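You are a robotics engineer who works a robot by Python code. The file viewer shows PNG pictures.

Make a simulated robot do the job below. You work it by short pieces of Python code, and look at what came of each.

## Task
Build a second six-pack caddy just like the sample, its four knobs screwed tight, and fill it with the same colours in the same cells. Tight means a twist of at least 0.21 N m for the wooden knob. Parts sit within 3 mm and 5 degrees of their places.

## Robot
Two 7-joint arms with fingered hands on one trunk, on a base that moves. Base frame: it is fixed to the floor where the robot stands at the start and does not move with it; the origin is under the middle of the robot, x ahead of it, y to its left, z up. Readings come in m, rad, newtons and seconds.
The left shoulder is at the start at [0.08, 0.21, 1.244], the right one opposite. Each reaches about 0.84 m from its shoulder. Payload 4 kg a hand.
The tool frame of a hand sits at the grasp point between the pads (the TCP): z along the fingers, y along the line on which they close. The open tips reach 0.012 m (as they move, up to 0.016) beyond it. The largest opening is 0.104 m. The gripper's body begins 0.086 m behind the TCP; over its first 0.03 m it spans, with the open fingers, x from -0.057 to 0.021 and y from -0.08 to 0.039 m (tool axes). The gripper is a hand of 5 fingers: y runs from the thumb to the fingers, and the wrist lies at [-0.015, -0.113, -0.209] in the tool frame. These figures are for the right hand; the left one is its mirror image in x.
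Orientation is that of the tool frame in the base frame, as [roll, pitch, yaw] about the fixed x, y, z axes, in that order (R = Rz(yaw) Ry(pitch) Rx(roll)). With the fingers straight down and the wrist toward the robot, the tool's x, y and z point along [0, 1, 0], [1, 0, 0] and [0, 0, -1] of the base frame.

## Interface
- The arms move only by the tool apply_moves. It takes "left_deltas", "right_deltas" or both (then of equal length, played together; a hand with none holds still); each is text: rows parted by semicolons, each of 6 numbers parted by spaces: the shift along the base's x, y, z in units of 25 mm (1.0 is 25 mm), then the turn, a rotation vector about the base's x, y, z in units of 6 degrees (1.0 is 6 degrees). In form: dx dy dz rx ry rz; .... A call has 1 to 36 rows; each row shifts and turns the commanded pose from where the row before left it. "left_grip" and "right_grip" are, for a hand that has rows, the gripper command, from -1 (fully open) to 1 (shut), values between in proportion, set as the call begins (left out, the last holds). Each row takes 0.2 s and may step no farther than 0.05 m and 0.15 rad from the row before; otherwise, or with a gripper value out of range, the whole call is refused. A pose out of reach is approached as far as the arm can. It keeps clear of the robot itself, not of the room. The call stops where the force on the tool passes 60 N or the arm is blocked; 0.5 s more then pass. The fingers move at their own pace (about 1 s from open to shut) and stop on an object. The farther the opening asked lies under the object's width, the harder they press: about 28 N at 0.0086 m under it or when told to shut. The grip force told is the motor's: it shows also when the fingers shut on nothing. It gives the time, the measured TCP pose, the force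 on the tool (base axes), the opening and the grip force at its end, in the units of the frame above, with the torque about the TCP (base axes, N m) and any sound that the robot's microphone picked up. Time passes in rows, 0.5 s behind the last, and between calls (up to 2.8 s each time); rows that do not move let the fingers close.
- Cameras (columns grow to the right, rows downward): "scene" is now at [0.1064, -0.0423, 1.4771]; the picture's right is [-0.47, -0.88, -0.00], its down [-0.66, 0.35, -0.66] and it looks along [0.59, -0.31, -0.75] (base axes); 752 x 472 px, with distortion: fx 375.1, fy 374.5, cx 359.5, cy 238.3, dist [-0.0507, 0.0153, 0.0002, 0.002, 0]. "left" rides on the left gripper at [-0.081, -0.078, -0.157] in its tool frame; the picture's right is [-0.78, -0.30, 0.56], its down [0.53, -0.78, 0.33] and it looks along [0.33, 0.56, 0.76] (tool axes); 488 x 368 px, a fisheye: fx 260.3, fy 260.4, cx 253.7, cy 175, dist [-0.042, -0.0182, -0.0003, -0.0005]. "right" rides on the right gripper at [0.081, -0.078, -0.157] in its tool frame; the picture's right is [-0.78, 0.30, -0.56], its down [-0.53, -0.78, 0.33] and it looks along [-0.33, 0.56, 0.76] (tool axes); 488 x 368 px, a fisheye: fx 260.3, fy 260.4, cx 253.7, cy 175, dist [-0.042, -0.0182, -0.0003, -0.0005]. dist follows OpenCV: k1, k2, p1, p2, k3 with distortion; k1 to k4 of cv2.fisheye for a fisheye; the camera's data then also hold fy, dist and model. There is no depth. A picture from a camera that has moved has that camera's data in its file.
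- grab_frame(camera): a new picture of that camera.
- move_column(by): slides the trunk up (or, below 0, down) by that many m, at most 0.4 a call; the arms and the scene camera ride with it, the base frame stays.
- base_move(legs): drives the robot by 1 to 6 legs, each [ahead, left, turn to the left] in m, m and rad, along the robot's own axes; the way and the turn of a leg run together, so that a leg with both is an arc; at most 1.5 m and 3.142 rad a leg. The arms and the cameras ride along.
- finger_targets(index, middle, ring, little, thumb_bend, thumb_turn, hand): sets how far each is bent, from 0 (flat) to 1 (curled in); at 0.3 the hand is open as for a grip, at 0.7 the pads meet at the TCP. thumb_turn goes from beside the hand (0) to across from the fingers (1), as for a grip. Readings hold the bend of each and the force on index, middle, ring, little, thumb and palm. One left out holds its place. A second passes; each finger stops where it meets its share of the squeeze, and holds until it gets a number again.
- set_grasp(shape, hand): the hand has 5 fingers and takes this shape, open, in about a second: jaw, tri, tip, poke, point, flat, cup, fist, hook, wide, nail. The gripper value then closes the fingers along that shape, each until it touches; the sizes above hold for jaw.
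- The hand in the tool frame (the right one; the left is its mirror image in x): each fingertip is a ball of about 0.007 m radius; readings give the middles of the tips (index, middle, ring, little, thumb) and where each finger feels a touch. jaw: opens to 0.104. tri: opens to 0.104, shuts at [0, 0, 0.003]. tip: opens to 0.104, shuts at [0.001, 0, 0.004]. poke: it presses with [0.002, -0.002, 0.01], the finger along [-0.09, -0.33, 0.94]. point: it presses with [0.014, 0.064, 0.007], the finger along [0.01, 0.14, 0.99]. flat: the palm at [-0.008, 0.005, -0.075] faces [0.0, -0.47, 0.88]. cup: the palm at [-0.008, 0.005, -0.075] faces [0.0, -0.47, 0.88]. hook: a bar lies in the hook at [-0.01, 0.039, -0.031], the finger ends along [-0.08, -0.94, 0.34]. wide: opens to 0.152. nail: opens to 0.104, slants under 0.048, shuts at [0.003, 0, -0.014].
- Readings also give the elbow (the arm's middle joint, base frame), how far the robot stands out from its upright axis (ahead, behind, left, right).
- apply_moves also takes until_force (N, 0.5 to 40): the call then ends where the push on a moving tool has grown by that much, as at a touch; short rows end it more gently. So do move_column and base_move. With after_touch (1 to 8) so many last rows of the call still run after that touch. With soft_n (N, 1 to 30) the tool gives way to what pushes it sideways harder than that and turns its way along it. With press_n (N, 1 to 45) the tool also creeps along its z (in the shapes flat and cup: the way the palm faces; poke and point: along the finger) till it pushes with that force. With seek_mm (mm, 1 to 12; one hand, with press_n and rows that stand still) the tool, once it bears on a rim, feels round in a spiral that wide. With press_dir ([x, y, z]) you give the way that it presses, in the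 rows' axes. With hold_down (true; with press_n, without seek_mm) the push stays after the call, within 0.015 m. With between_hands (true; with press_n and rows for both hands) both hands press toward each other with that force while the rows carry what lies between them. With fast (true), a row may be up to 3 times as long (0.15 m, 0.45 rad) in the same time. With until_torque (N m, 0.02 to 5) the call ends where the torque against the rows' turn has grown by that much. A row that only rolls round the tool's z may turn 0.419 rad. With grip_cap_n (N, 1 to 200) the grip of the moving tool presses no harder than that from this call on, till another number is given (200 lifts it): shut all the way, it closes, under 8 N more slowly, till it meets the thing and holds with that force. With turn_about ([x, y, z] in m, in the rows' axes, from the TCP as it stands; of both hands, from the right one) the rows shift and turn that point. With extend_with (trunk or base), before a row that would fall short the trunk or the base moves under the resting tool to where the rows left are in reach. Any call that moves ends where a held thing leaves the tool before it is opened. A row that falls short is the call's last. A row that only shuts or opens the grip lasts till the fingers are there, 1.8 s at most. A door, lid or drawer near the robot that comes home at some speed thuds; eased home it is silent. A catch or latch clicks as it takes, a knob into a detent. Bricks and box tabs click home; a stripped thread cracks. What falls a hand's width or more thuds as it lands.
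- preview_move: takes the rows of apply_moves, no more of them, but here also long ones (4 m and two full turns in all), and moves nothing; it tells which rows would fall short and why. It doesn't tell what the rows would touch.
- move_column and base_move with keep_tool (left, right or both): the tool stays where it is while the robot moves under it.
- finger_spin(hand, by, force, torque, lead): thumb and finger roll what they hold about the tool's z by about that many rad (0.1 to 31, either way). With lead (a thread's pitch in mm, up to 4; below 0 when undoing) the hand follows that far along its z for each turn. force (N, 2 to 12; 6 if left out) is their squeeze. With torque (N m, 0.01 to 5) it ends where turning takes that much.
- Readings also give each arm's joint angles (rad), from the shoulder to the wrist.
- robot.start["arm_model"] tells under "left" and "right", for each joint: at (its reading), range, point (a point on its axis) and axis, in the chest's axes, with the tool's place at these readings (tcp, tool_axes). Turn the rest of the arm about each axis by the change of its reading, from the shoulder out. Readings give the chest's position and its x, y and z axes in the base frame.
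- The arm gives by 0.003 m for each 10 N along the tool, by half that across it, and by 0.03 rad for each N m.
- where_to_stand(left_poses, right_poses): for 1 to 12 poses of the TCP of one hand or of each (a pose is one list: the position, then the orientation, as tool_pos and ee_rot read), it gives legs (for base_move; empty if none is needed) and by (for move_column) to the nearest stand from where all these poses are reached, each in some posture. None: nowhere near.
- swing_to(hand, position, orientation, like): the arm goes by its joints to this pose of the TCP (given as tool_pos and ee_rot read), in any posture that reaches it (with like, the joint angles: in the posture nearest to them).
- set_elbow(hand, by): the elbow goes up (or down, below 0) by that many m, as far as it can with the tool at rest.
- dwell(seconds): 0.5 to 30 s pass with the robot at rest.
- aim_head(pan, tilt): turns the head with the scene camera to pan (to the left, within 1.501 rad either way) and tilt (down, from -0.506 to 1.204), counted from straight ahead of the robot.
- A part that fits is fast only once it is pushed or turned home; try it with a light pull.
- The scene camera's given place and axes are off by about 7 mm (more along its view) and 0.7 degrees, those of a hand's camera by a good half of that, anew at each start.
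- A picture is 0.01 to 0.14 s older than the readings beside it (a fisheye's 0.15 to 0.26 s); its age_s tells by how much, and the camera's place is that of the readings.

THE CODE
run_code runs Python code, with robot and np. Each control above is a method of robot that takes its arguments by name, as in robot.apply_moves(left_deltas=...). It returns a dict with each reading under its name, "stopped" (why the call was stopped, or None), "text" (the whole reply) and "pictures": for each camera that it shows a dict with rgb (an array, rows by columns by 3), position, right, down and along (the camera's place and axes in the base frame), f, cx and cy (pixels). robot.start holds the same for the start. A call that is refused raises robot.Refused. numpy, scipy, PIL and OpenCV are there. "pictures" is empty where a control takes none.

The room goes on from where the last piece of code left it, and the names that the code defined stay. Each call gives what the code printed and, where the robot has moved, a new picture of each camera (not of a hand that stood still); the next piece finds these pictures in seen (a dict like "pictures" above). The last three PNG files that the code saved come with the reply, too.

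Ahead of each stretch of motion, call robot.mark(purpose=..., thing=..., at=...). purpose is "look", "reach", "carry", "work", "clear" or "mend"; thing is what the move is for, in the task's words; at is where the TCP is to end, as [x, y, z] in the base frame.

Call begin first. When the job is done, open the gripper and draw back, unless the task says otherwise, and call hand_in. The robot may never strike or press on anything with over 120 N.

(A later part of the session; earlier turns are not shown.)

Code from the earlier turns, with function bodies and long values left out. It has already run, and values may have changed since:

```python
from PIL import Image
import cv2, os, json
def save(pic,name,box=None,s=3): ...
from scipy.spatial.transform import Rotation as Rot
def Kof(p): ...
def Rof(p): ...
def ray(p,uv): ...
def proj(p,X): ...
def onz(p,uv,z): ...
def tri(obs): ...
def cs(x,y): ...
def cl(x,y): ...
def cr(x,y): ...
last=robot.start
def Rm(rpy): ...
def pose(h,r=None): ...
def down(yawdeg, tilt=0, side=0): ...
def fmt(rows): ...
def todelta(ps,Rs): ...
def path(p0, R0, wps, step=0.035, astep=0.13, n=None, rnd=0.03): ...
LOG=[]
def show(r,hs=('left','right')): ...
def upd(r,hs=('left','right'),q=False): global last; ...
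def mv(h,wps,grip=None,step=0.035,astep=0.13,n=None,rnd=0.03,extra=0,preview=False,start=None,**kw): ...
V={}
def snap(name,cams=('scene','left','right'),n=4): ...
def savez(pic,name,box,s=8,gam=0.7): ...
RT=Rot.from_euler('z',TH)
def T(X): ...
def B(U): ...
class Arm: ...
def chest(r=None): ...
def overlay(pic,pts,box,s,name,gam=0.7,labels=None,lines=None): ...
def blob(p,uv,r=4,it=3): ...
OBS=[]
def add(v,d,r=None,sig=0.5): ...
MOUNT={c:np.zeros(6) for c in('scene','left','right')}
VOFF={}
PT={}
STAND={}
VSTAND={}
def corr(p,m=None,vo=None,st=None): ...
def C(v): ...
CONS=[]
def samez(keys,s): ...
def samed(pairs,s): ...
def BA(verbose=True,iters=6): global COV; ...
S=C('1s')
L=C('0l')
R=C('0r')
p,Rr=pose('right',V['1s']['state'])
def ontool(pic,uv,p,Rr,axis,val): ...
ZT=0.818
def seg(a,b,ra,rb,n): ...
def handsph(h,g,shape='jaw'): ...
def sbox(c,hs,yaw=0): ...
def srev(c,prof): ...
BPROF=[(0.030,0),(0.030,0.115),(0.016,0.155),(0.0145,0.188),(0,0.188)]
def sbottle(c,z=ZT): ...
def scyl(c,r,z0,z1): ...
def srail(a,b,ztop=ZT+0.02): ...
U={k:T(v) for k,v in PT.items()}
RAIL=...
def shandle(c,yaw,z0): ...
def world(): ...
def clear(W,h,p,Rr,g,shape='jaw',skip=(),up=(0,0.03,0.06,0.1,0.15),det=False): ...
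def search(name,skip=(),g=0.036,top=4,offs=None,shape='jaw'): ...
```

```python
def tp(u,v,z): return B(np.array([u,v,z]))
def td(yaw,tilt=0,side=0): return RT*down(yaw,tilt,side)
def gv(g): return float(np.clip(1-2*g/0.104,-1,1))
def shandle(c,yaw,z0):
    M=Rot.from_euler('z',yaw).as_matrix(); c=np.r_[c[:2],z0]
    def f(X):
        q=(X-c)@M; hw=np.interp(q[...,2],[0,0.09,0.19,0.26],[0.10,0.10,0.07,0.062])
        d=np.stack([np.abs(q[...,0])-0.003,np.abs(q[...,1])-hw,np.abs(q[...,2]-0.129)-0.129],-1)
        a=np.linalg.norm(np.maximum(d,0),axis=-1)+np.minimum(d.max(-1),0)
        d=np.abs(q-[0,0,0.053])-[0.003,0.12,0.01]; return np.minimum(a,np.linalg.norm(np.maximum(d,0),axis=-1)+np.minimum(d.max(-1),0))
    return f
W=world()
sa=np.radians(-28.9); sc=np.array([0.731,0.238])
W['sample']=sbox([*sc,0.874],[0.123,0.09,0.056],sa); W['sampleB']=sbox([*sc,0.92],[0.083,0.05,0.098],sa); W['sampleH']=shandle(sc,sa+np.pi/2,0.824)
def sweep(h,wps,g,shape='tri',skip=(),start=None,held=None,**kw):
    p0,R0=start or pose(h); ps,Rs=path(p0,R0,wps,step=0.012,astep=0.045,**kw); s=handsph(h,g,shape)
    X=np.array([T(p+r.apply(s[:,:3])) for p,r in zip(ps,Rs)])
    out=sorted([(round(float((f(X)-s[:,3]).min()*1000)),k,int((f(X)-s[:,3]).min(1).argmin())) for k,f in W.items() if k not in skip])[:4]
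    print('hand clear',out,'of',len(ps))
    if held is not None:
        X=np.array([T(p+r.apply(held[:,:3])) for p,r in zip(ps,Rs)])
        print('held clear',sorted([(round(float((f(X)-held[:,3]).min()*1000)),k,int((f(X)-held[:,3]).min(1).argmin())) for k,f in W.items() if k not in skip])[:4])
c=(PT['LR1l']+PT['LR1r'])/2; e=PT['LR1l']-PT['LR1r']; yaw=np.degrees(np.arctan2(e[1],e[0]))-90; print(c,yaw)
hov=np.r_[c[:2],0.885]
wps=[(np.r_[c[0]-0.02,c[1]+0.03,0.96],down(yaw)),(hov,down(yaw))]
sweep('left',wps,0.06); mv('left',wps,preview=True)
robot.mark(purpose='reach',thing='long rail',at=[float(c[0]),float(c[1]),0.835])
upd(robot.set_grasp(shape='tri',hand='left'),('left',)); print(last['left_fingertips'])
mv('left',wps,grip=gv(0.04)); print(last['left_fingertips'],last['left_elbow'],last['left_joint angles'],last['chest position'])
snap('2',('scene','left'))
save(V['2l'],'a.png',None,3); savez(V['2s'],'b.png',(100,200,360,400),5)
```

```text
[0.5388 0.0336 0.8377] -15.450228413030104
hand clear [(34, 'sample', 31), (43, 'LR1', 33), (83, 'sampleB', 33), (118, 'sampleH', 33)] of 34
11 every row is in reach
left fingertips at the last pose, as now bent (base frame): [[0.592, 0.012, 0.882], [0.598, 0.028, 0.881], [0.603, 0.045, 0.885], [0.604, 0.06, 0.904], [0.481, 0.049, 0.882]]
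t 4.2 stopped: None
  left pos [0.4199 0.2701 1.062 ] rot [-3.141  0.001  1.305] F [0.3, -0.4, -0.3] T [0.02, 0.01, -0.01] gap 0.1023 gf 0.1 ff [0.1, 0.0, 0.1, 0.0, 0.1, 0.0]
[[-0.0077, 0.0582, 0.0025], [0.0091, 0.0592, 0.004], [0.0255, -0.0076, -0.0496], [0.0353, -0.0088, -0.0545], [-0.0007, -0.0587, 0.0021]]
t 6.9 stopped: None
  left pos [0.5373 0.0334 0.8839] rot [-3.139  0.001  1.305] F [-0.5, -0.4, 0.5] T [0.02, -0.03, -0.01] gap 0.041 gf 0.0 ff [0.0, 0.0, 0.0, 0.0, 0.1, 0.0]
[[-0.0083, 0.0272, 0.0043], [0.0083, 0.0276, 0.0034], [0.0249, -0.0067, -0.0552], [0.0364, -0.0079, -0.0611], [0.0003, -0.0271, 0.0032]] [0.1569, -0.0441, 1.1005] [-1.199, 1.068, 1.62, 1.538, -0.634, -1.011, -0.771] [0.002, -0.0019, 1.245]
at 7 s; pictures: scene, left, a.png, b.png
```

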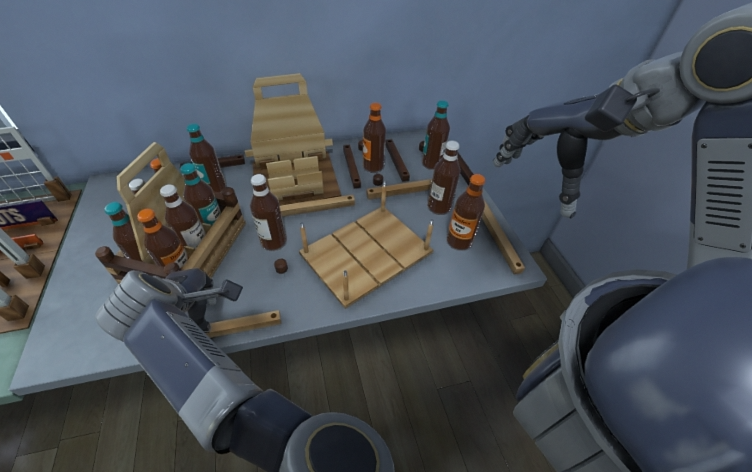

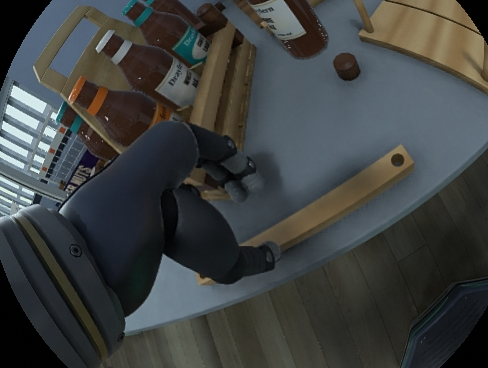

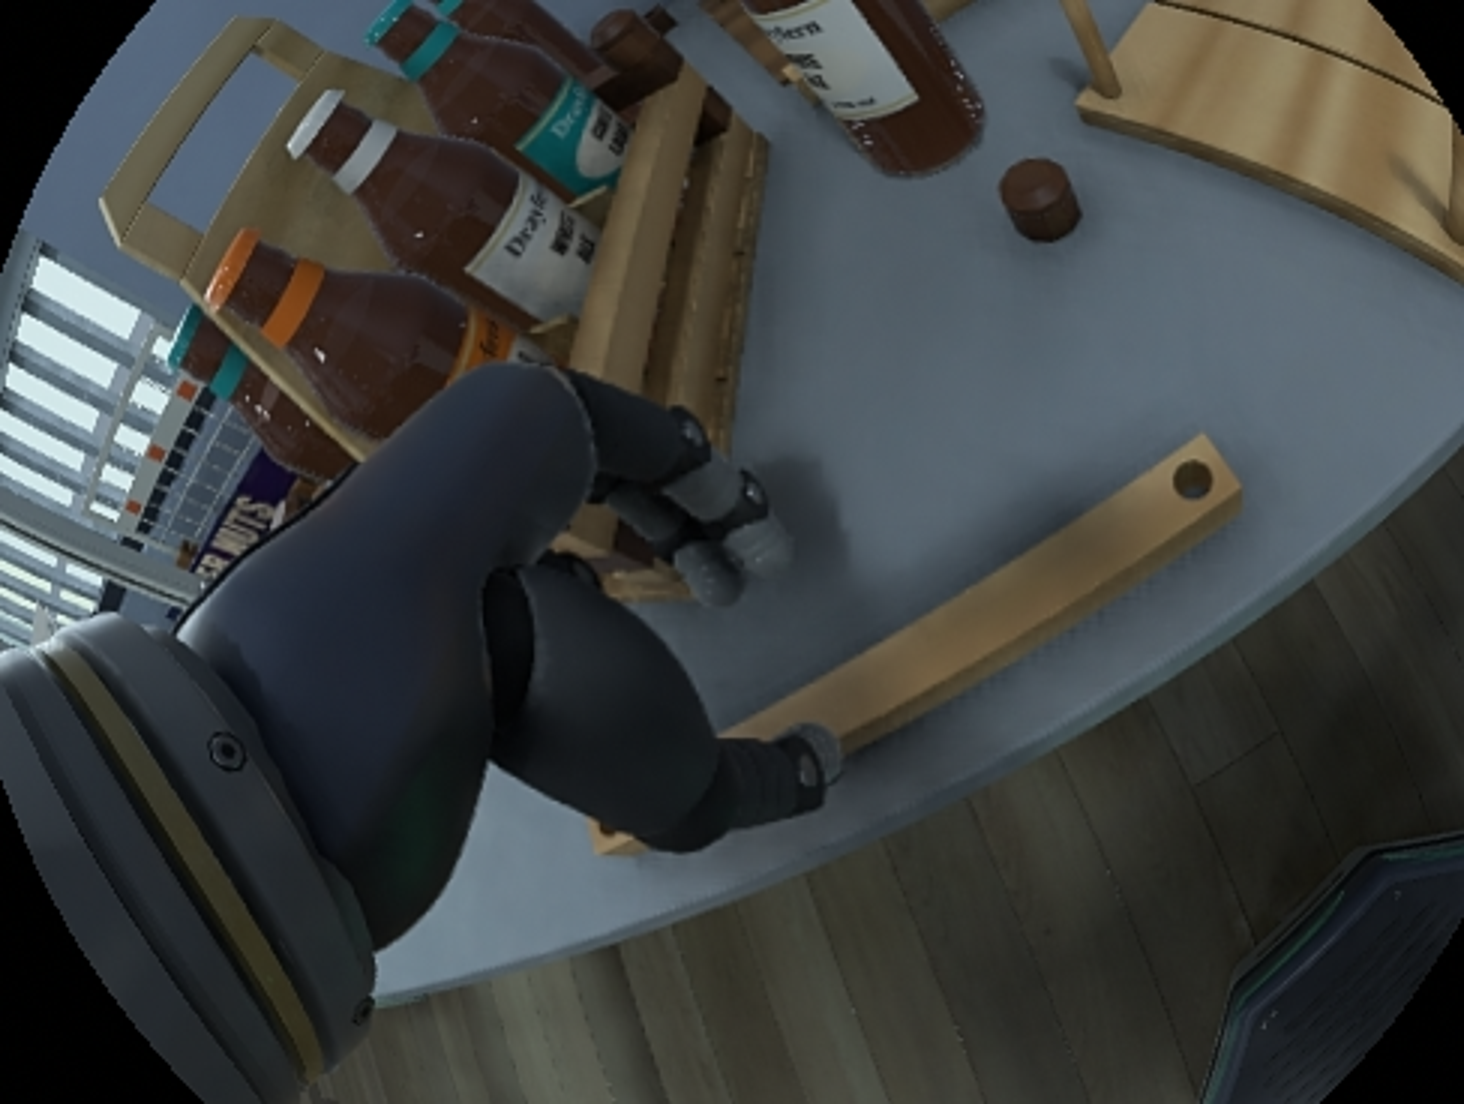

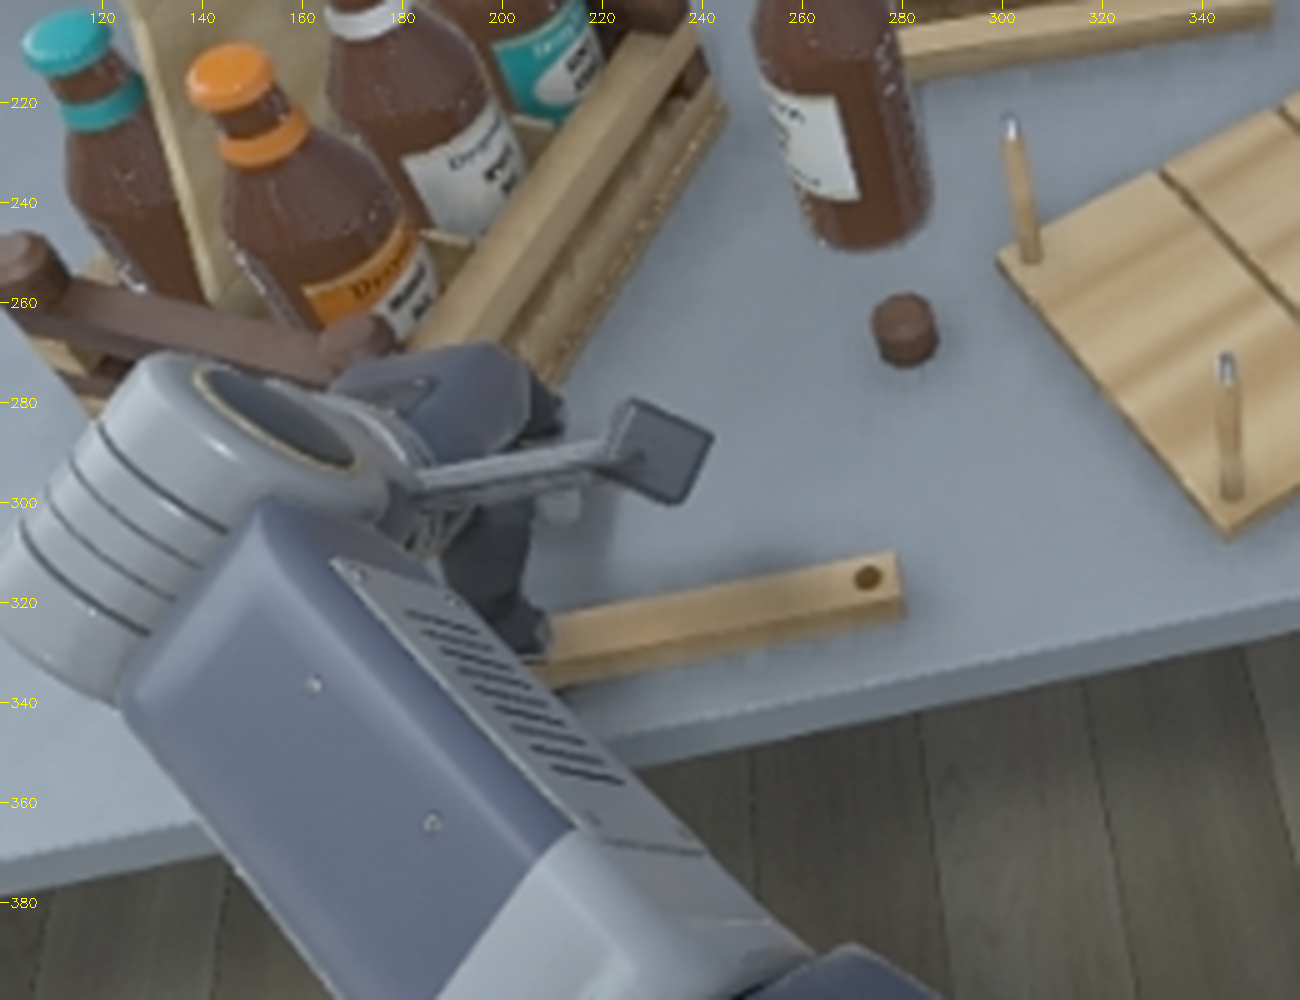

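```python
add('2l',{'LR1r':(397,159.5)},9)
add('2l',{'k1':(344,61)},sig=1.0)
add('2s',{'LR1r':(273.5,314.8),'LR2r':(349.4,196.8),'LR4f':(518.4,263.7),'DR2f':(356.4,179.3)},3)
BA()
for k in('LR1l','LR1r','k1','tA','tD'): print(k,PT[k],np.round(COV[k]*1000,1))
def boxlines(c,hs,Rb):
    import itertools
    cs_=[np.array(s) for s in itertools.product([-1,1],repeat=3)]
    return [(c+Rb.apply(a*hs),c+Rb.apply(b*hs)) for i,a in enumerate(cs_) for b in cs_[i+1:] if (a!=b).sum()==1]
def raillines(a,b,w=0.02,hgt=0.02,ext=0.01):
    e=(b-a)/np.linalg.norm(b-a); y=np.cross([0,0,1],e);y/=np.linalg.norm(y); z=np.cross(e,y)
    return boxlines((a+b)/2-z*hgt/2,np.array([np.linalg.norm(b-a)/2+ext,w/2,hgt/2]),Rot.from_matrix(np.c_[e,y,z]))
p,Rr=pose('left')
overlay(C('2l'),[p+Rr.apply(t) for t in last['left_fingertips']],(180,120,430,300),6,'a.png',lines=raillines(PT['LR1l'],PT['LR1r']))
savez(V['2l'],'b.png',(300,0,488,110),8)
```

```text
0l rms 0.18 [] voff [ 0.1  0.1 -0.2  0.4  0.2 -0.9]
0r rms 0.36 [] voff [ 0.1 -0.  -0.  -0.  -0.1 -1.4]
0s rms 0.06 [] voff [-0.  -0.  -0.1 -0.   0.1  0.2]
1l rms 0.16 [] voff [ 0.  -0.2  0.1  0.1  0.3  1. ]
1s rms 0.17 [] voff [-0.   0.1  0.1  0.1  0.  -0.5]
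2l rms 0.10 [] voff [-0.1  0.2  0.1 -0.8 -0.6  0.4]
2s rms 0.09 [] voff [ 0.1 -0.1  0.1 -0.   0.1  0.3]
scene [0.9 0.6 0.5 1.7 6.8 2.3] +- [2.4 2.1 2.8 2.3 2.8 2.6]
left [-0.7  2.5  3.6 -1.8 -0.8  2.9] +- [1.8 1.8 2.5 2.6 2.7 2.7]
right [ 1.8 -0.2 -2.3 -0.1 -0.5 -8.7] +- [1.9 1.9 2.5 3.2 2.7 2.9]
stands {}
LR1l [0.5677 0.1398 0.8379] [2.3 2.  3. ]
LR1r [ 0.5087 -0.0738  0.8379] [2.  1.8 2.9]
k1 [ 0.6252 -0.1314  0.8352] [2.6 2.  3.4]
tA [ 0.4813 -0.2174  0.9199] [2.2 1.9 2.9]
tD [ 0.5135 -0.4366  0.9199] [2.3 2.2 2.9]
at 7 s; pictures: a.png, b.png
```

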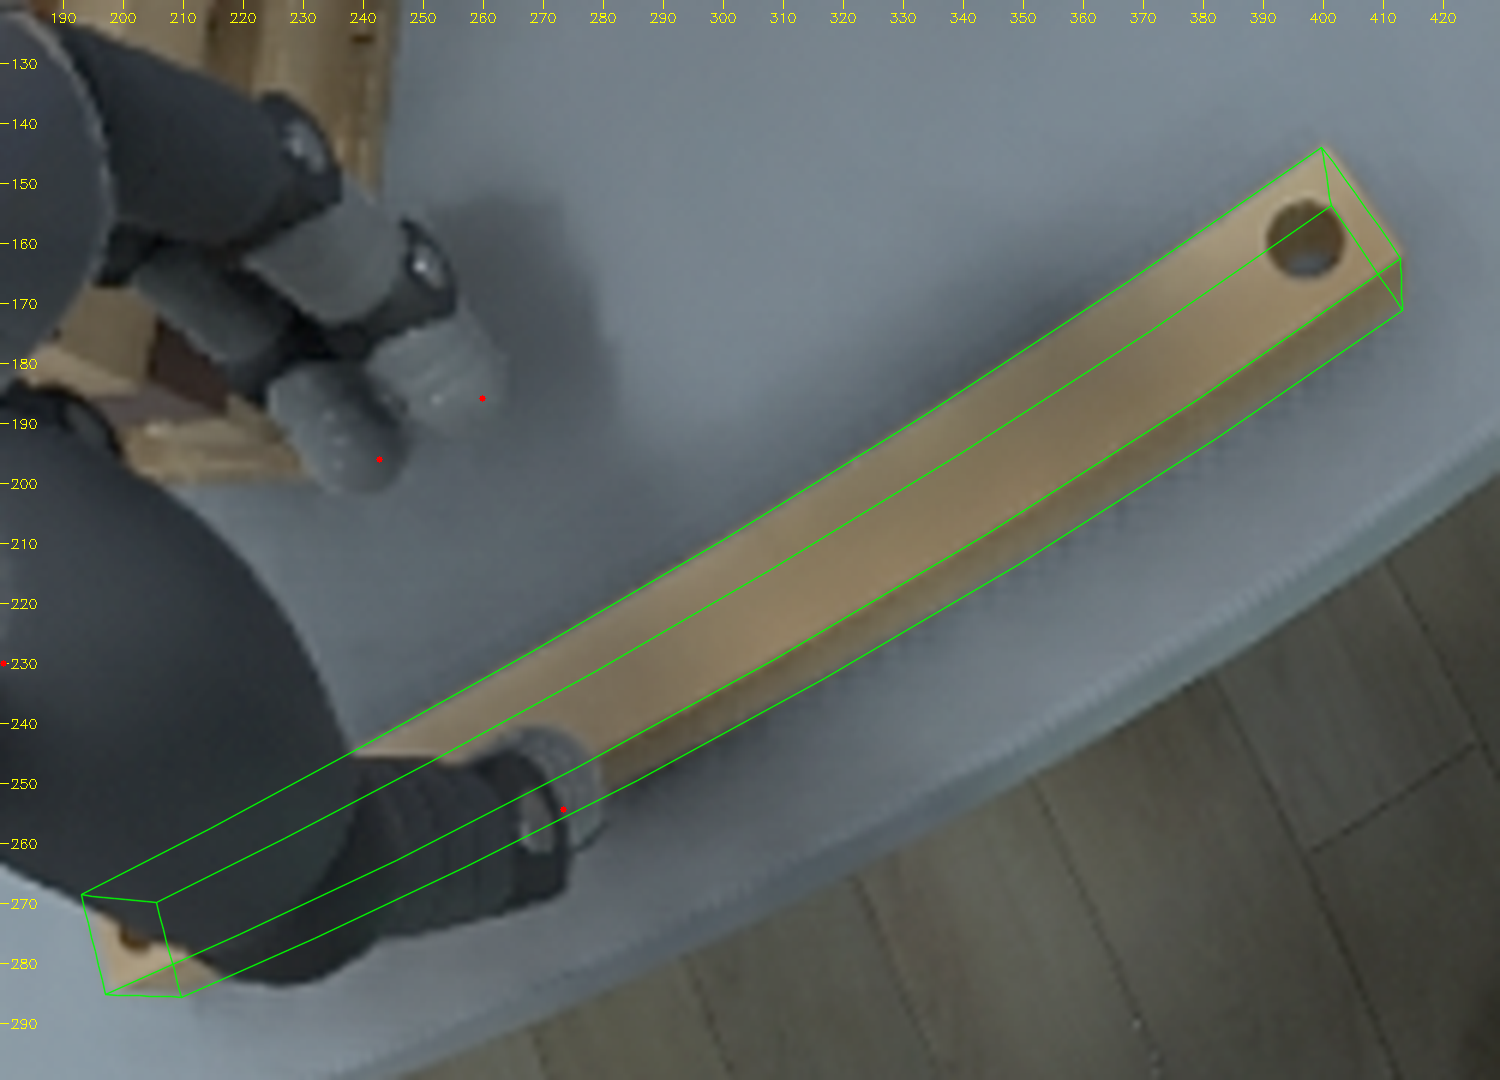

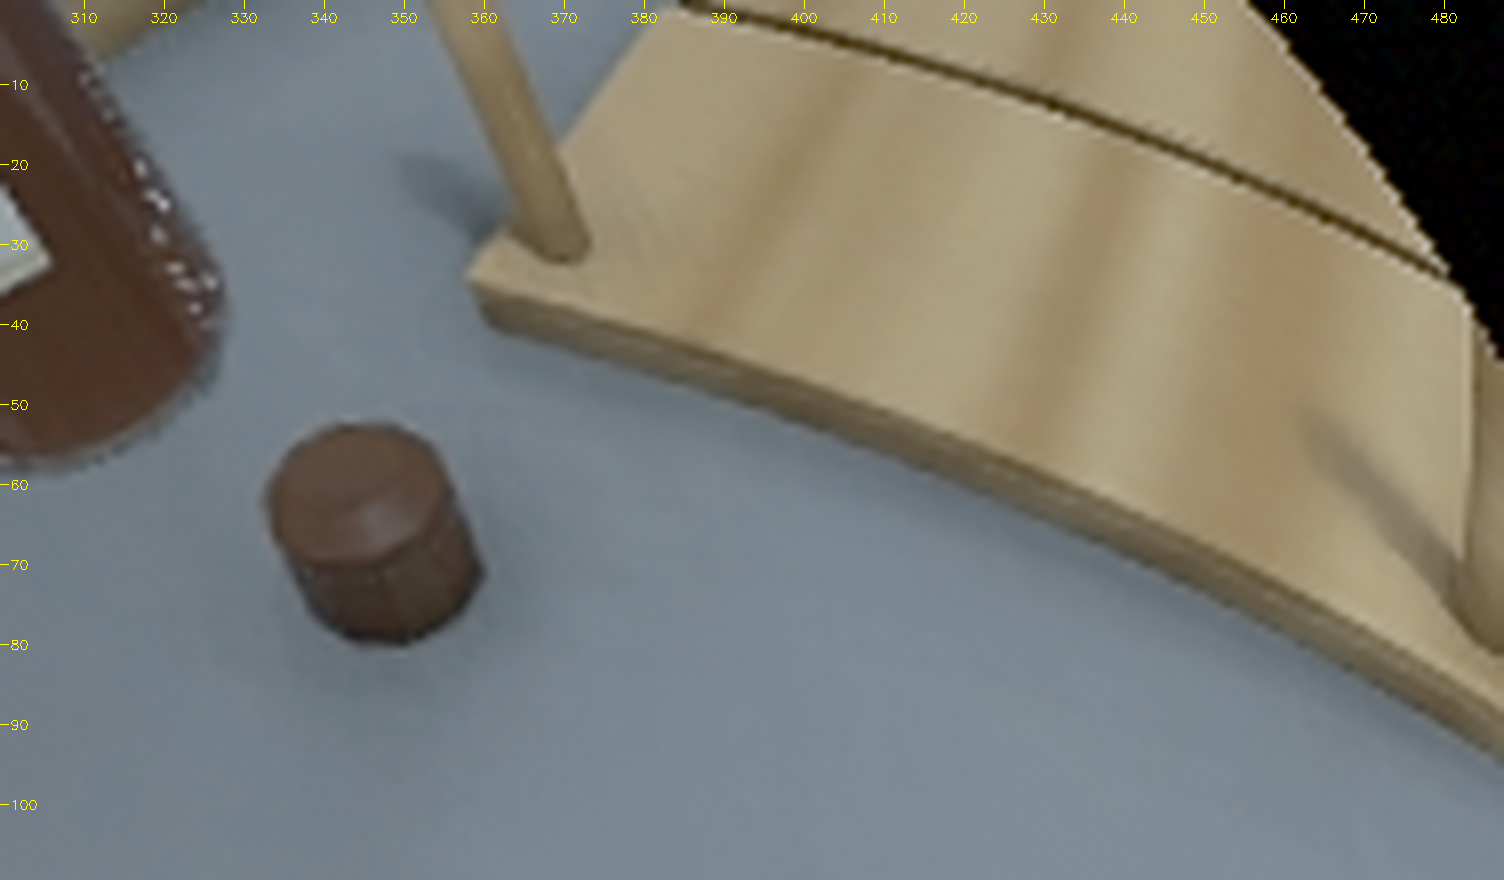

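```python
c=(PT['LR1l']+PT['LR1r'])/2
mv('left',[(np.r_[c[:2],0.8335],down(yaw))],step=0.018)
def grip(h,val,rows=1,**kw):
    return upd(robot.apply_moves(**{h+'_deltas':fmt([np.zeros(6)]*rows),h+'_grip':val},**kw),(h,))
grip('left',1.0); print(last['left_fingertips']); print(last['text'])
snap('3',('scene','left'))
p,Rr=pose('left')
overlay(C('3l'),[p+Rr.apply(t) for t in last['left_fingertips']],(160,100,460,300),5,'a.png',lines=raillines(PT['LR1l'],PT['LR1r']))
```

```text
t 8.3 stopped: None
  left pos [0.5431 0.0318 0.8482] rot [ 3.095 -0.002  1.306] F [0.0, 0.0, 27.3] T [-0.11, -0.68, 0.01] gap 0.0401 gf 0.1 ff [12.9, 15.5, 0.0, 0.0, 0.0, 0.1]
t 10.4 stopped: None
  left pos [0.5437 0.0325 0.8479] rot [3.101 0.006 1.308] F [1.6, -0.7, 28.3] T [-0.28, -0.25, 0.12] gap 0.0127 gf 6.2 ff [30.5, 0.1, 0.0, 0.1, 6.2, 0.0]
[[-0.0093, 0.0139, 0.0035], [0.0079, 0.018, 0.0029], [0.0244, -0.0072, -0.058], [0.0374, -0.008, -0.0629], [0.0003, -0.0092, 0.0023]]
t: 10.4
left_tool_pos: [0.5437, 0.0325, 0.8479]
left_ee_rot: [3.101, 0.006, 1.308]
left_ft_force: [1.6, -0.7, 28.3]
left_mean force: [4.55, -0.62, 28.95]
left_torque: [-0.28, -0.25, 0.12]
left_finger_gap: 0.0127
left_grip_force: 6.2
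left_shape: tri
left_bend: [0.65, 0.63, 0.96, 0.97, 0.69, 1.0]
left_finger forces: [30.5, 0.1, 0.0, 0.1, 6.2, 0.0]
left_fingertips: [[-0.0093, 0.0139, 0.0035], [0.0079, 0.018, 0.0029], [0.0244, -0.0072, -0.058], [0.0374, -0.008, -0.0629], [0.0003, -0.0092, 0.0023]]
left_touch: [[-0.0105, 0.0127, 0.0092], -, -, -, [-0.0004, -0.0059, 0.0082]]
left_joint angles: [-1.192, 0.993, 1.66, 1.459, -0.525, -0.904, -0.789]
left_elbow: [0.154, -0.0313, 1.0824]
right_tool_pos: [0.3302, -0.4288, 1.1588]
right_ee_rot: [3.141, -0.004, 1.572]
right_ft_force: [0.5, -1.0, 0.2]
right_mean force: [0.07, -0.04, -0.01]
right_torque: [0.03, 0.01, -0.02]
right_finger_gap: 0.104
right_grip_force: 0.0
right_shape: jaw
right_bend: [0.3, 0.3, 0.3, 0.3, 0.3, 0.97]
right_finger forces: [0.0, 0.0, 0.1, 0.1, 0.0, 0.0]
right_fingertips: [[0.0058, 0.0582, 0.0041], [-0.011, 0.0591, 0.0036], [-0.0276, 0.059, -0.0005], [-0.0433, 0.0574, -0.0189], [-0.0004, -0.0581, 0.0017]]
right_joint angles: [-1.564, -1.164, 2.548, 1.981, 1.379, -1.957, 0.068]
right_elbow: [0.0665, -0.4785, 1.1099]
left joints allow a turn about the tool's z of: [2.094, -2.094]
trunk travel left (down, up): [-0.619, 0.221]
robot x, y, heading: [0.0022, 0.0014, 0.001]
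stands out: [0.603, 0.27, 0.295, 0.546]
chest position: [-0.0018, -0.0032, 1.2443]
chest axes: [[1.0, 0.0001, 0.001], [-0.0001, 1.0, 0.002], [-0.001, -0.002, 1.0]]
head pan, tilt: [-0.492, 0.843]
at 10 s; pictures: scene, left, a.png
```

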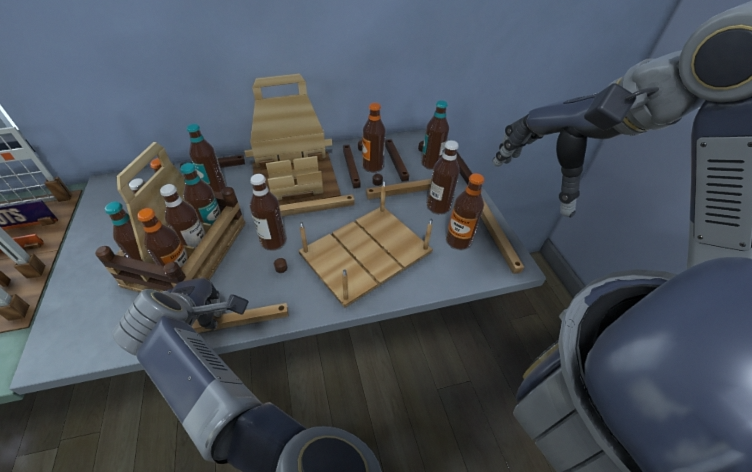

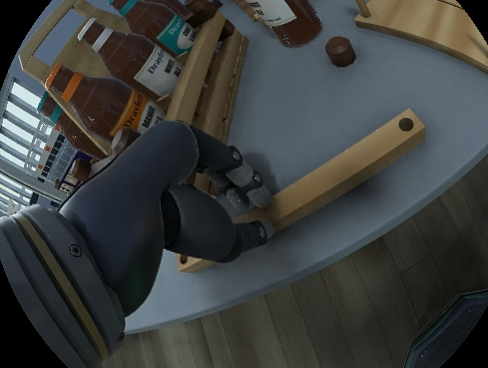

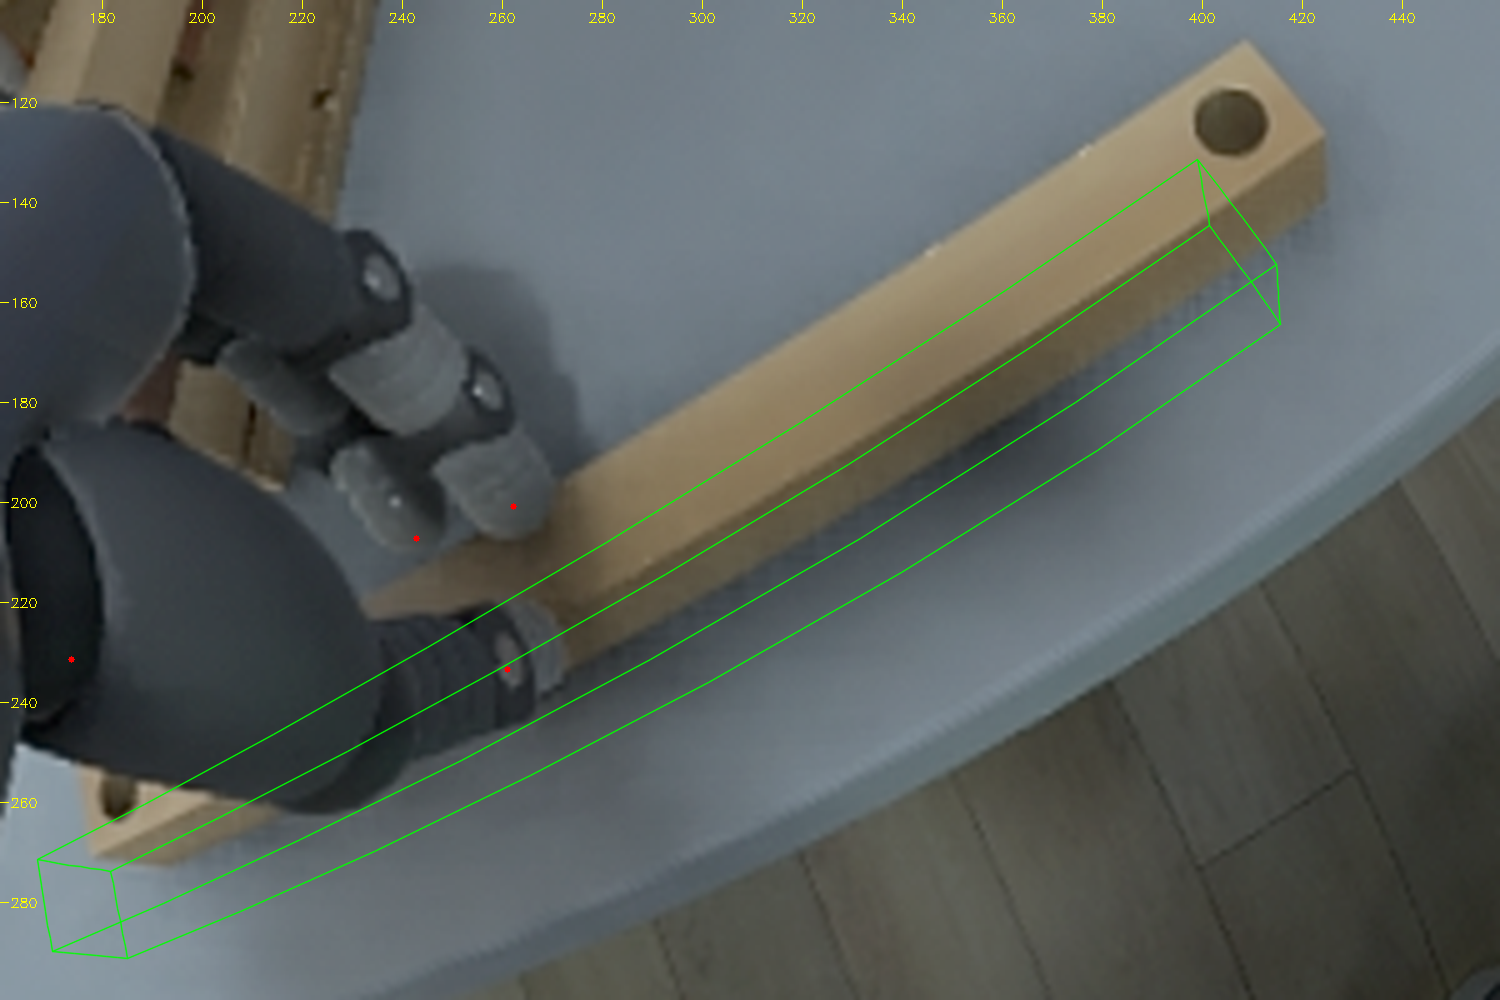

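```python
r=LOG[-2]; print(r['text'][:900]); print(r['pictures'].keys())
if r['pictures']:
    q=dict(r['pictures']['left']);q['cam']='left'; p,Rr=pose('left',r)
    overlay(corr(q),[p+Rr.apply(t) for t in r['left_fingertips']],(160,100,460,300),5,'a.png',lines=raillines(PT['LR1l'],PT['LR1r']))
overlay(C('3s'),[],(110,250,320,370),7,'b.png',lines=raillines(PT['LR1l'],PT['LR1r']))
a=blob(V['3s'],(282.5,308),3); b=blob(V['3l'],(405.7,124),10); print(tri([(C('3s'),a),(C('3l'),b)]),onz(C('3s'),a,0.838),onz(C('3l'),b,0.838),onz(C('3l'),(183,259),0.838))
```

```text
t: 8.3
left_tool_pos: [0.5431, 0.0318, 0.8482]
left_ee_rot: [3.095, -0.002, 1.306]
left_ft_force: [0.0, 0.0, 27.3]
left_torque: [-0.11, -0.68, 0.01]
left_finger_gap: 0.0401
left_grip_force: 0.1
left_shape: tri
left_bend: [0.57, 0.59, 0.95, 0.96, 0.54, 1.0]
left_finger forces: [12.9, 15.5, 0.0, 0.0, 0.0, 0.1]
left_fingertips: [[-0.0084, 0.0238, 0.0036], [0.0082, 0.0238, 0.0007], [0.0249, -0.0067, -0.0552], [0.0364, -0.0079, -0.0611], [0.0003, -0.0271, 0.0032]]
left_touch: [[-0.009, 0.0245, 0.0096], [0.012, 0.0207, 0.0096], -, -, -]
left_joint angles: [-1.201, 0.988, 1.662, 1.464, -0.52, -0.895, -0.792]
left_elbow: [0.1519, -0.0342, 1.0806]
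right_tool_pos: [0.3302, -0.4289, 1.1584]
right_ee_rot: [3.141, -0.004, 1.572]
right_ft_force: [0.0, 0.3, 0.3]
right_torque: [0.01, 0.02, 0.0]
right_finger_gap: 0.104
right_grip_force: 0.1
right_shape: jaw
right_bend: [0.3, 0.3, 0.3, 0.3, 0.3, 0.97]
rig
dict_keys([])
(array([ 0.5137, -0.0927,  0.8407]), [[-0.0, 0.0], [-0.0, -0.0]]) [ 0.5155 -0.0929  0.838 ] [ 0.5149 -0.0939  0.838 ] [0.5764 0.1191 0.838 ]
at 10 s; pictures: b.png
```

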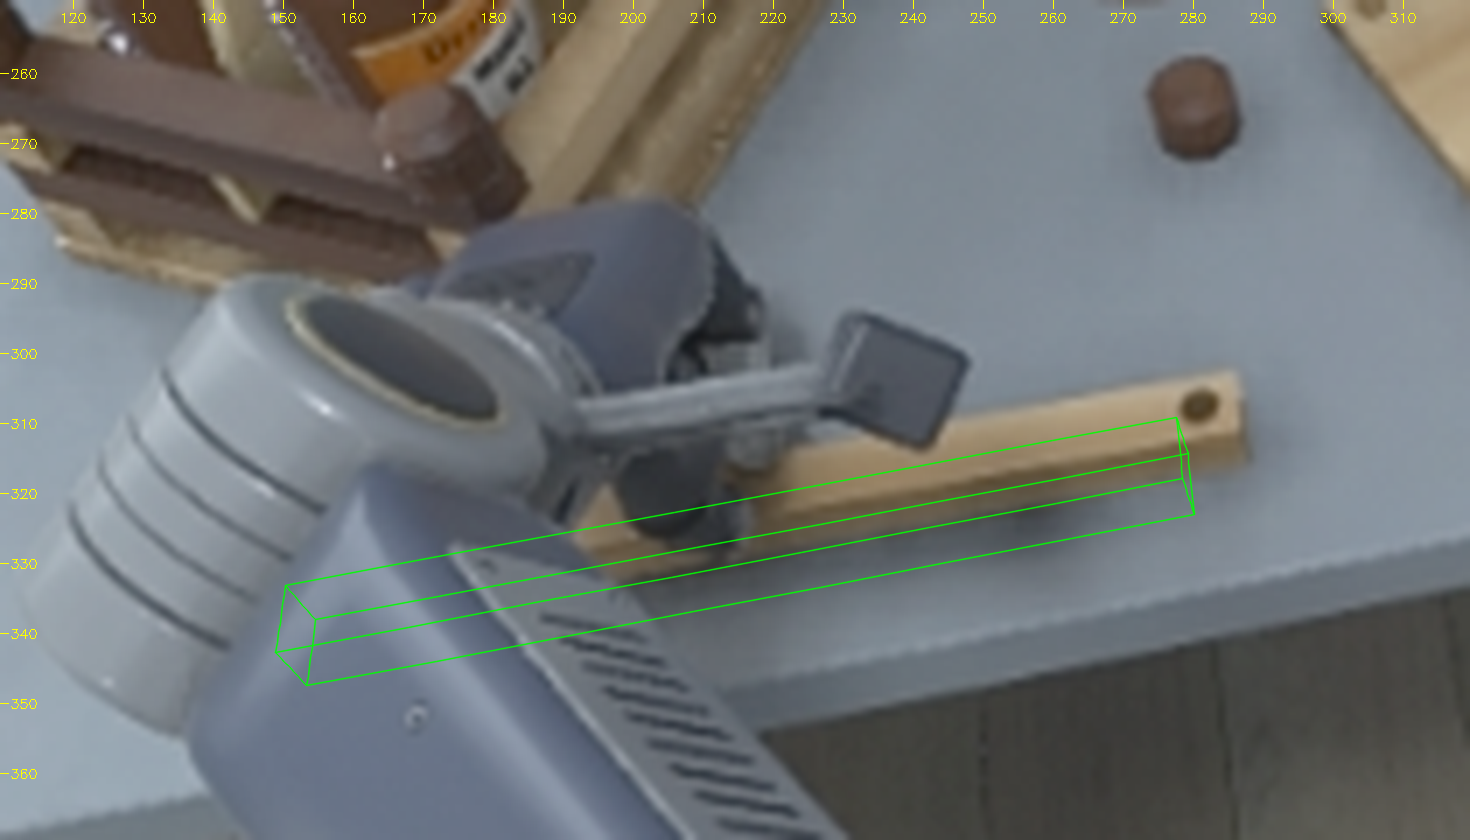

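```python
robot.mark(purpose='mend',thing='long rail',at=[0.546,0.013,0.834])
upd(robot.apply_moves(left_deltas='0 0 0.7 0 0 0; 0 0 0.55 0 0 0'),('left',))
mv('left',[(np.array([0.5457,0.0127,0.862]),down(-16))],grip=gv(0.05),step=0.012)
snap('4',('scene','left'))
p,Rr=pose('left')
savez(V['4l'],'a.png',(160,100,460,300),5)
```

```text
t 11.3 stopped: None
  left pos [0.5389 0.0348 0.8647] rot [3.134 0.    1.3  ] F [0.2, -0.9, -0.9] T [0.0, 0.02, 0.01] gap 0.0101 gf 13.0 ff [3.2, 3.4, 0.0, 0.1, 6.5, 0.0]
t 12.4 stopped: None
  left pos [0.5464 0.0118 0.8635] rot [-3.138 -0.002  1.292] F [-0.2, 0.2, 0.6] T [0.0, -0.01, -0.02] gap 0.0494 gf 0.0 ff [0.0, 0.1, 0.0, 0.1, 0.0, 0.1]
at 12 s; pictures: scene, left, a.png
```

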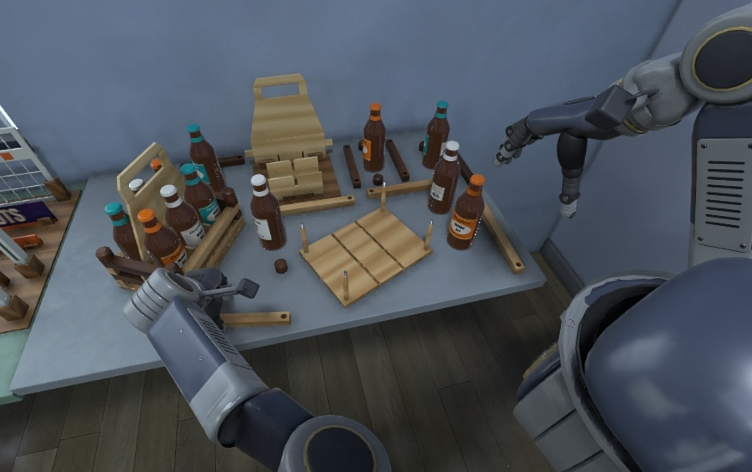

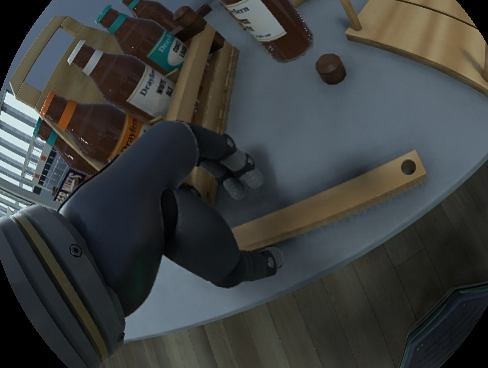

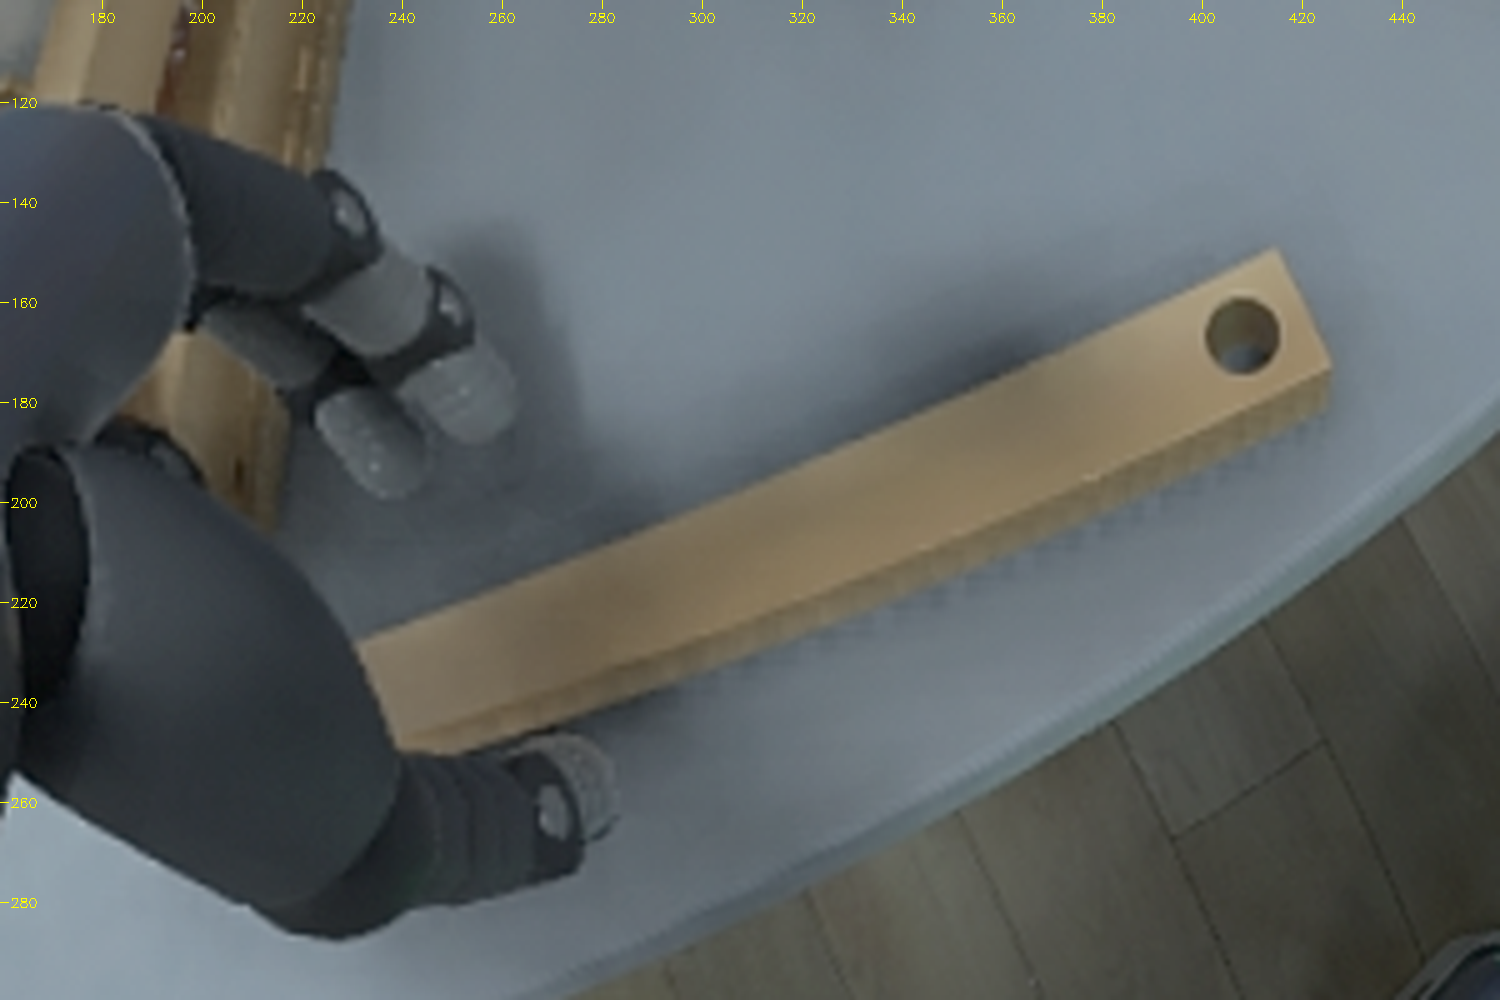

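```python
from scipy.ndimage import map_coordinates, gaussian_filter
import itertools
def box_edges(c,hs,cam,sp=0.004,skipbottom=False):
    # in object frame; cam in object frame
    P=[];Tn=[];c=np.array(c,float);hs=np.array(hs,float)
    for ax in range(3):
        a,b=[i for i in range(3) if i!=ax]
        for sa,sb in itertools.product([-1,1],repeat=2):
            fa=sa*(cam[a]-c[a])-hs[a]; fb=sb*(cam[b]-c[b])-hs[b]
            if fa<=0 and fb<=0: continue
            if skipbottom and ((a==2 and sa<0) or (b==2 and sb<0)): continue
            n=max(2,int(2*hs[ax]/sp))
            for t in (np.arange(n)+.5)/n*2-1:
                x=c.copy();x[ax]+=t*hs[ax];x[a]+=sa*hs[a];x[b]+=sb*hs[b];P.append(x);Tn.append(np.eye(3)[ax])
    return P,Tn
def circ_edges(c,r,n=16,cam=None,front=False):
    P=[];Tn=[]
    for a in np.arange(n)*2*np.pi/n:
        d=np.array([np.cos(a),np.sin(a),0])
        if front and (cam-np.array(c)-r*d)@d<0: continue
        P.append(np.array(c)+r*d);Tn.append(np.array([-d[1],d[0],0]))
    return P,Tn
def cyl_edges(c,r,z0,z1,cam,sp=0.004,r1=None):
    d=cam[:2]-np.array(c[:2]);D=np.linalg.norm(d);d/=D;P=[];Tn=[];n=max(2,int((z1-z0)/sp)); r1=r if r1 is None else r1
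    for s in(1,-1):
        for t in (np.arange(n)+.5)/n:
            rr=r+(r1-r)*t; a=np.arccos(min(1,rr/D)); e=np.cos(a)*d+s*np.sin(a)*np.array([-d[1],d[0]])
            P.append(np.r_[np.array(c[:2])+rr*e,z0+(z1-z0)*t]);Tn.append(np.r_[e*(r1-r),z1-z0]/np.hypot(r1-r,z1-z0))
    return P,Tn
def cat(*ms): return np.array(sum([list(m[0]) for m in ms],[])),np.array(sum([list(m[1]) for m in ms],[]))
LL,LS,RW,RH,HR=0.2215,0.1552,0.020,0.020,0.0055
def railmodel(Lh):  # origin: middle of the top face, x along
    return lambda cam: cat(box_edges([0,0,-RH/2],[Lh/2+0.01,RW/2,RH/2],cam),circ_edges([Lh/2,0,0],HR),circ_edges([-Lh/2,0,0],HR))
def armsph(h,st,pad=0.003):
    p,Rr=pose(h,st); s=handsph(h,max(st[h+'_finger_gap'],0.005),st[h+'_shape'] if st[h+'_shape'] in('tri','tip') else 'jaw')
    w=p+Rr.apply(s[:,:3]); e=np.array(st[h+'_elbow']); wr=w[-5]
    c,Rc=chest(st); sh=c+Rc@np.array([0.078,0.21 if h=='left' else -0.21,0])
    return np.vstack([np.c_[w,s[:,3]+pad],seg(wr,e,0.05,0.05,10),seg(e,sh,0.055,0.055,8)])
def occluded(pic,X):
    st=pic['state']; o=pic['position']; sp=np.vstack([armsph(h,st) for h in('left','right')])
    sp=sp[np.linalg.norm(sp[:,:3]-o,axis=1)>sp[:,3]+0.012]
    d=X-o;D=np.linalg.norm(d,axis=1);d=d/D[:,None]; t=(sp[:,:3]-o)@d.T
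    per=np.sqrt(np.maximum(((sp[:,:3]-o)**2).sum(1)[:,None]-t**2,0))
    return ((per<sp[:,3:4])&(t>0)&(t<D+0.005)).any(0)
def findedge(pic,uv,nrm,rng):
    if 'g' not in pic: pic['g']=gaussian_filter(pic['rgb'].astype(float),(0.5,0.5,0))
    ts=np.arange(-rng-1,rng+1.01,0.25); tg=np.c_[-nrm[:,1],nrm[:,0]]; prof=0
    for k in(-0.8,0,0.8):
        xy=uv[:,None]+ts[None,:,None]*nrm[:,None]+k*tg[:,None]
        prof=prof+np.stack([map_coordinates(pic['g'][...,c],[xy[...,1],xy[...,0]],order=1,mode='nearest') for c in range(3)],-1)/3
    dd=prof[:,4:]-prof[:,:-4]; tt=ts[2:-2]
    g=np.sqrt((dd.mean(-1))**2+(dd[...,0]-dd[...,2])**2)
    ismax=np.zeros_like(g,bool); ismax[:,1:-1]=(g[:,1:-1]>=g[:,2:])&(g[:,1:-1]>g[:,:-2])
    sc=np.where(ismax,np.minimum(g,25)*np.exp(-0.5*(tt/(rng*0.9))**2),0); i=sc.argmax(1); ar=np.arange(len(i)); ii=np.clip(i,2,len(tt)-3)
    a,b,c=g[ar,ii-2],g[ar,ii],g[ar,ii+2]; off=np.clip(0.5*(a-c)/np.minimum(a-2*b+c,-1e-6),-1,1)*0.5
    return tt[ii]+off,np.where(sc.max(1)>0,b,0)
def fit(pics,model,p0,R0,sig=(.02,.02,1e-5,1e-5,1e-5,.2),rngs=(5,3,2,1.5,1.5),minstr=4,occ=None,name=None,boxes=None,s=5,frames=None,extra=None):
    # pose = p0+R0*x[:3], R0*exp(x[3:]); frames: per picture (p,Rot) of a carrier frame
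    x=np.zeros(6); sig=np.array(sig); frames=frames or [(np.zeros(3),Rot.identity())]*len(pics)
    def ps(x,f): return f[0]+f[1].apply(p0+R0.apply(x[:3])),f[1]*R0*Rot.from_rotvec(x[3:])
    for rng in rngs:
        D=[]
        for pic,f in zip(pics,frames):
            p,Rr=ps(x,f); P,Tn=model(Rr.inv().apply(pic['position']-p)); X=p+Rr.apply(P); uv=proj(pic,X); t=proj(pic,X+Rr.apply(Tn)*1e-3)-uv
            t/=np.linalg.norm(t,axis=1,keepdims=True)+1e-12; n=np.c_[-t[:,1],t[:,0]]; H_,W_=pic['rgb'].shape[:2]
            ok=(uv[:,0]>3)&(uv[:,0]<W_-4)&(uv[:,1]>3)&(uv[:,1]<H_-4)&~occluded(pic,X)&((X-pic['position'])@pic['along']>0.02)
            if pic['model']=='fisheye': ok&=np.hypot(uv[:,0]-pic['cx'],uv[:,1]-pic['cy'])<255
            if occ: ok&=~occ(pic,X)
            o,st=findedge(pic,uv,n,rng); ok&=st>minstr
            D.append((pic,f,P[ok],(uv+o[:,None]*n)[ok],n[ok],np.minimum(st[ok],20)/20))
        def res(x):
            out=[]
            for pic,f,P,m,n,w in D:
                if len(P)==0: out.append(np.zeros(0)); continue
                p,Rr=ps(x,f); out.append(((proj(pic,p+Rr.apply(P))-m)*n).sum(1))
            return np.concatenate(out)
        w0=np.concatenate([d[5] for d in D])
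        for it in range(5):
            e=res(x); J=np.stack([(res(x+np.eye(6)[k]*1e-6)-e)/1e-6 for k in range(6)],1); w=w0/(1+(e/max(0.35,rng*0.25))**2)/0.7**2
            H=J.T@(J*w[:,None])+np.diag(1/sig**2); x=x-np.linalg.solve(H,J.T@(w*e)+x/sig**2)
    e=res(x); k=0; info=[]
    for d in D: info.append((len(d[2]),round(float(np.median(np.abs(e[k:k+len(d[2])]))),2) if len(d[2]) else None)); k+=len(d[2])
    print('fit dx',np.round(x[:3]*1000,1),'deg',np.round(np.degrees(x[3:]),2),'+-',np.round(np.sqrt(np.diag(np.linalg.inv(H)))*[1e3,1e3,1e3,57,57,57],2),info)
    if name:
        ims=[]
        for j,(pic,f,P,m,n,w) in enumerate(D):
            p,Rr=ps(x,f); Pa,_=model(Rr.inv().apply(pic['position']-p)); uv=proj(pic,p+Rr.apply(Pa)); H_,W_=pic['rgb'].shape[:2]
            lo=np.maximum(uv.min(0)-12,0).astype(int); hi=np.minimum(uv.max(0)+12,[W_,H_]).astype(int); box=(lo[0],lo[1],max(hi[0],lo[0]+10),max(hi[1],lo[1]+10))
            s_=min(10,1300/(box[2]-box[0]),(1300/len(D))/(box[3]-box[1])); savez(pic,name,box,s_); a=np.array(Image.open(name))
            for q in uv: cv2.circle(a,tuple(np.round((q-lo+.5)*s_-.5).astype(int).tolist()),1,(0,255,0),-1)
            for q in m: cv2.circle(a,tuple(np.round((q-lo+.5)*s_-.5).astype(int).tolist()),1,(255,0,0),-1)
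            ims.append(a)
        w=max(a.shape[1] for a in ims); Image.fromarray(np.vstack([np.pad(a,((0,4),(0,w-a.shape[1]),(0,0))) for a in ims])).save(name)
    return p0+R0.apply(x[:3]),R0*Rot.from_rotvec(x[3:])
def Rz(d): return Rot.from_euler('z',d,degrees=True)
def yawof(Rr): v=Rr.apply([1,0,0]); return np.degrees(np.arctan2(v[1],v[0]))
l=C('4l'); h1=onz(l,blob(l,(408,166.5),10),0.838); e1,e2=onz(l,[(415,149),(232,228)],0.838); d=(e2-e1)/np.linalg.norm(e2-e1)
c0=h1+d*LL/2; y0=np.degrees(np.arctan2(d[1],d[0])); print(c0,y0)
c,Rc=fit([C('4l'),C('4s')],railmodel(LL),c0,Rz(y0),name='a.png'); print(c,yawof(Rc))
```

```text
[0.5457 0.0078 0.838 ] 64.30693220015331
fit dx [ 0.1 -0.3  0. ] deg [-0.    0.   -0.11] +- [0.19 0.11 0.01 0.   0.   0.08] [(135, 0.17), (113, 0.19)]
[0.5461 0.0078 0.838 ] 64.19634629596368
at 12 s; pictures: a.png
```

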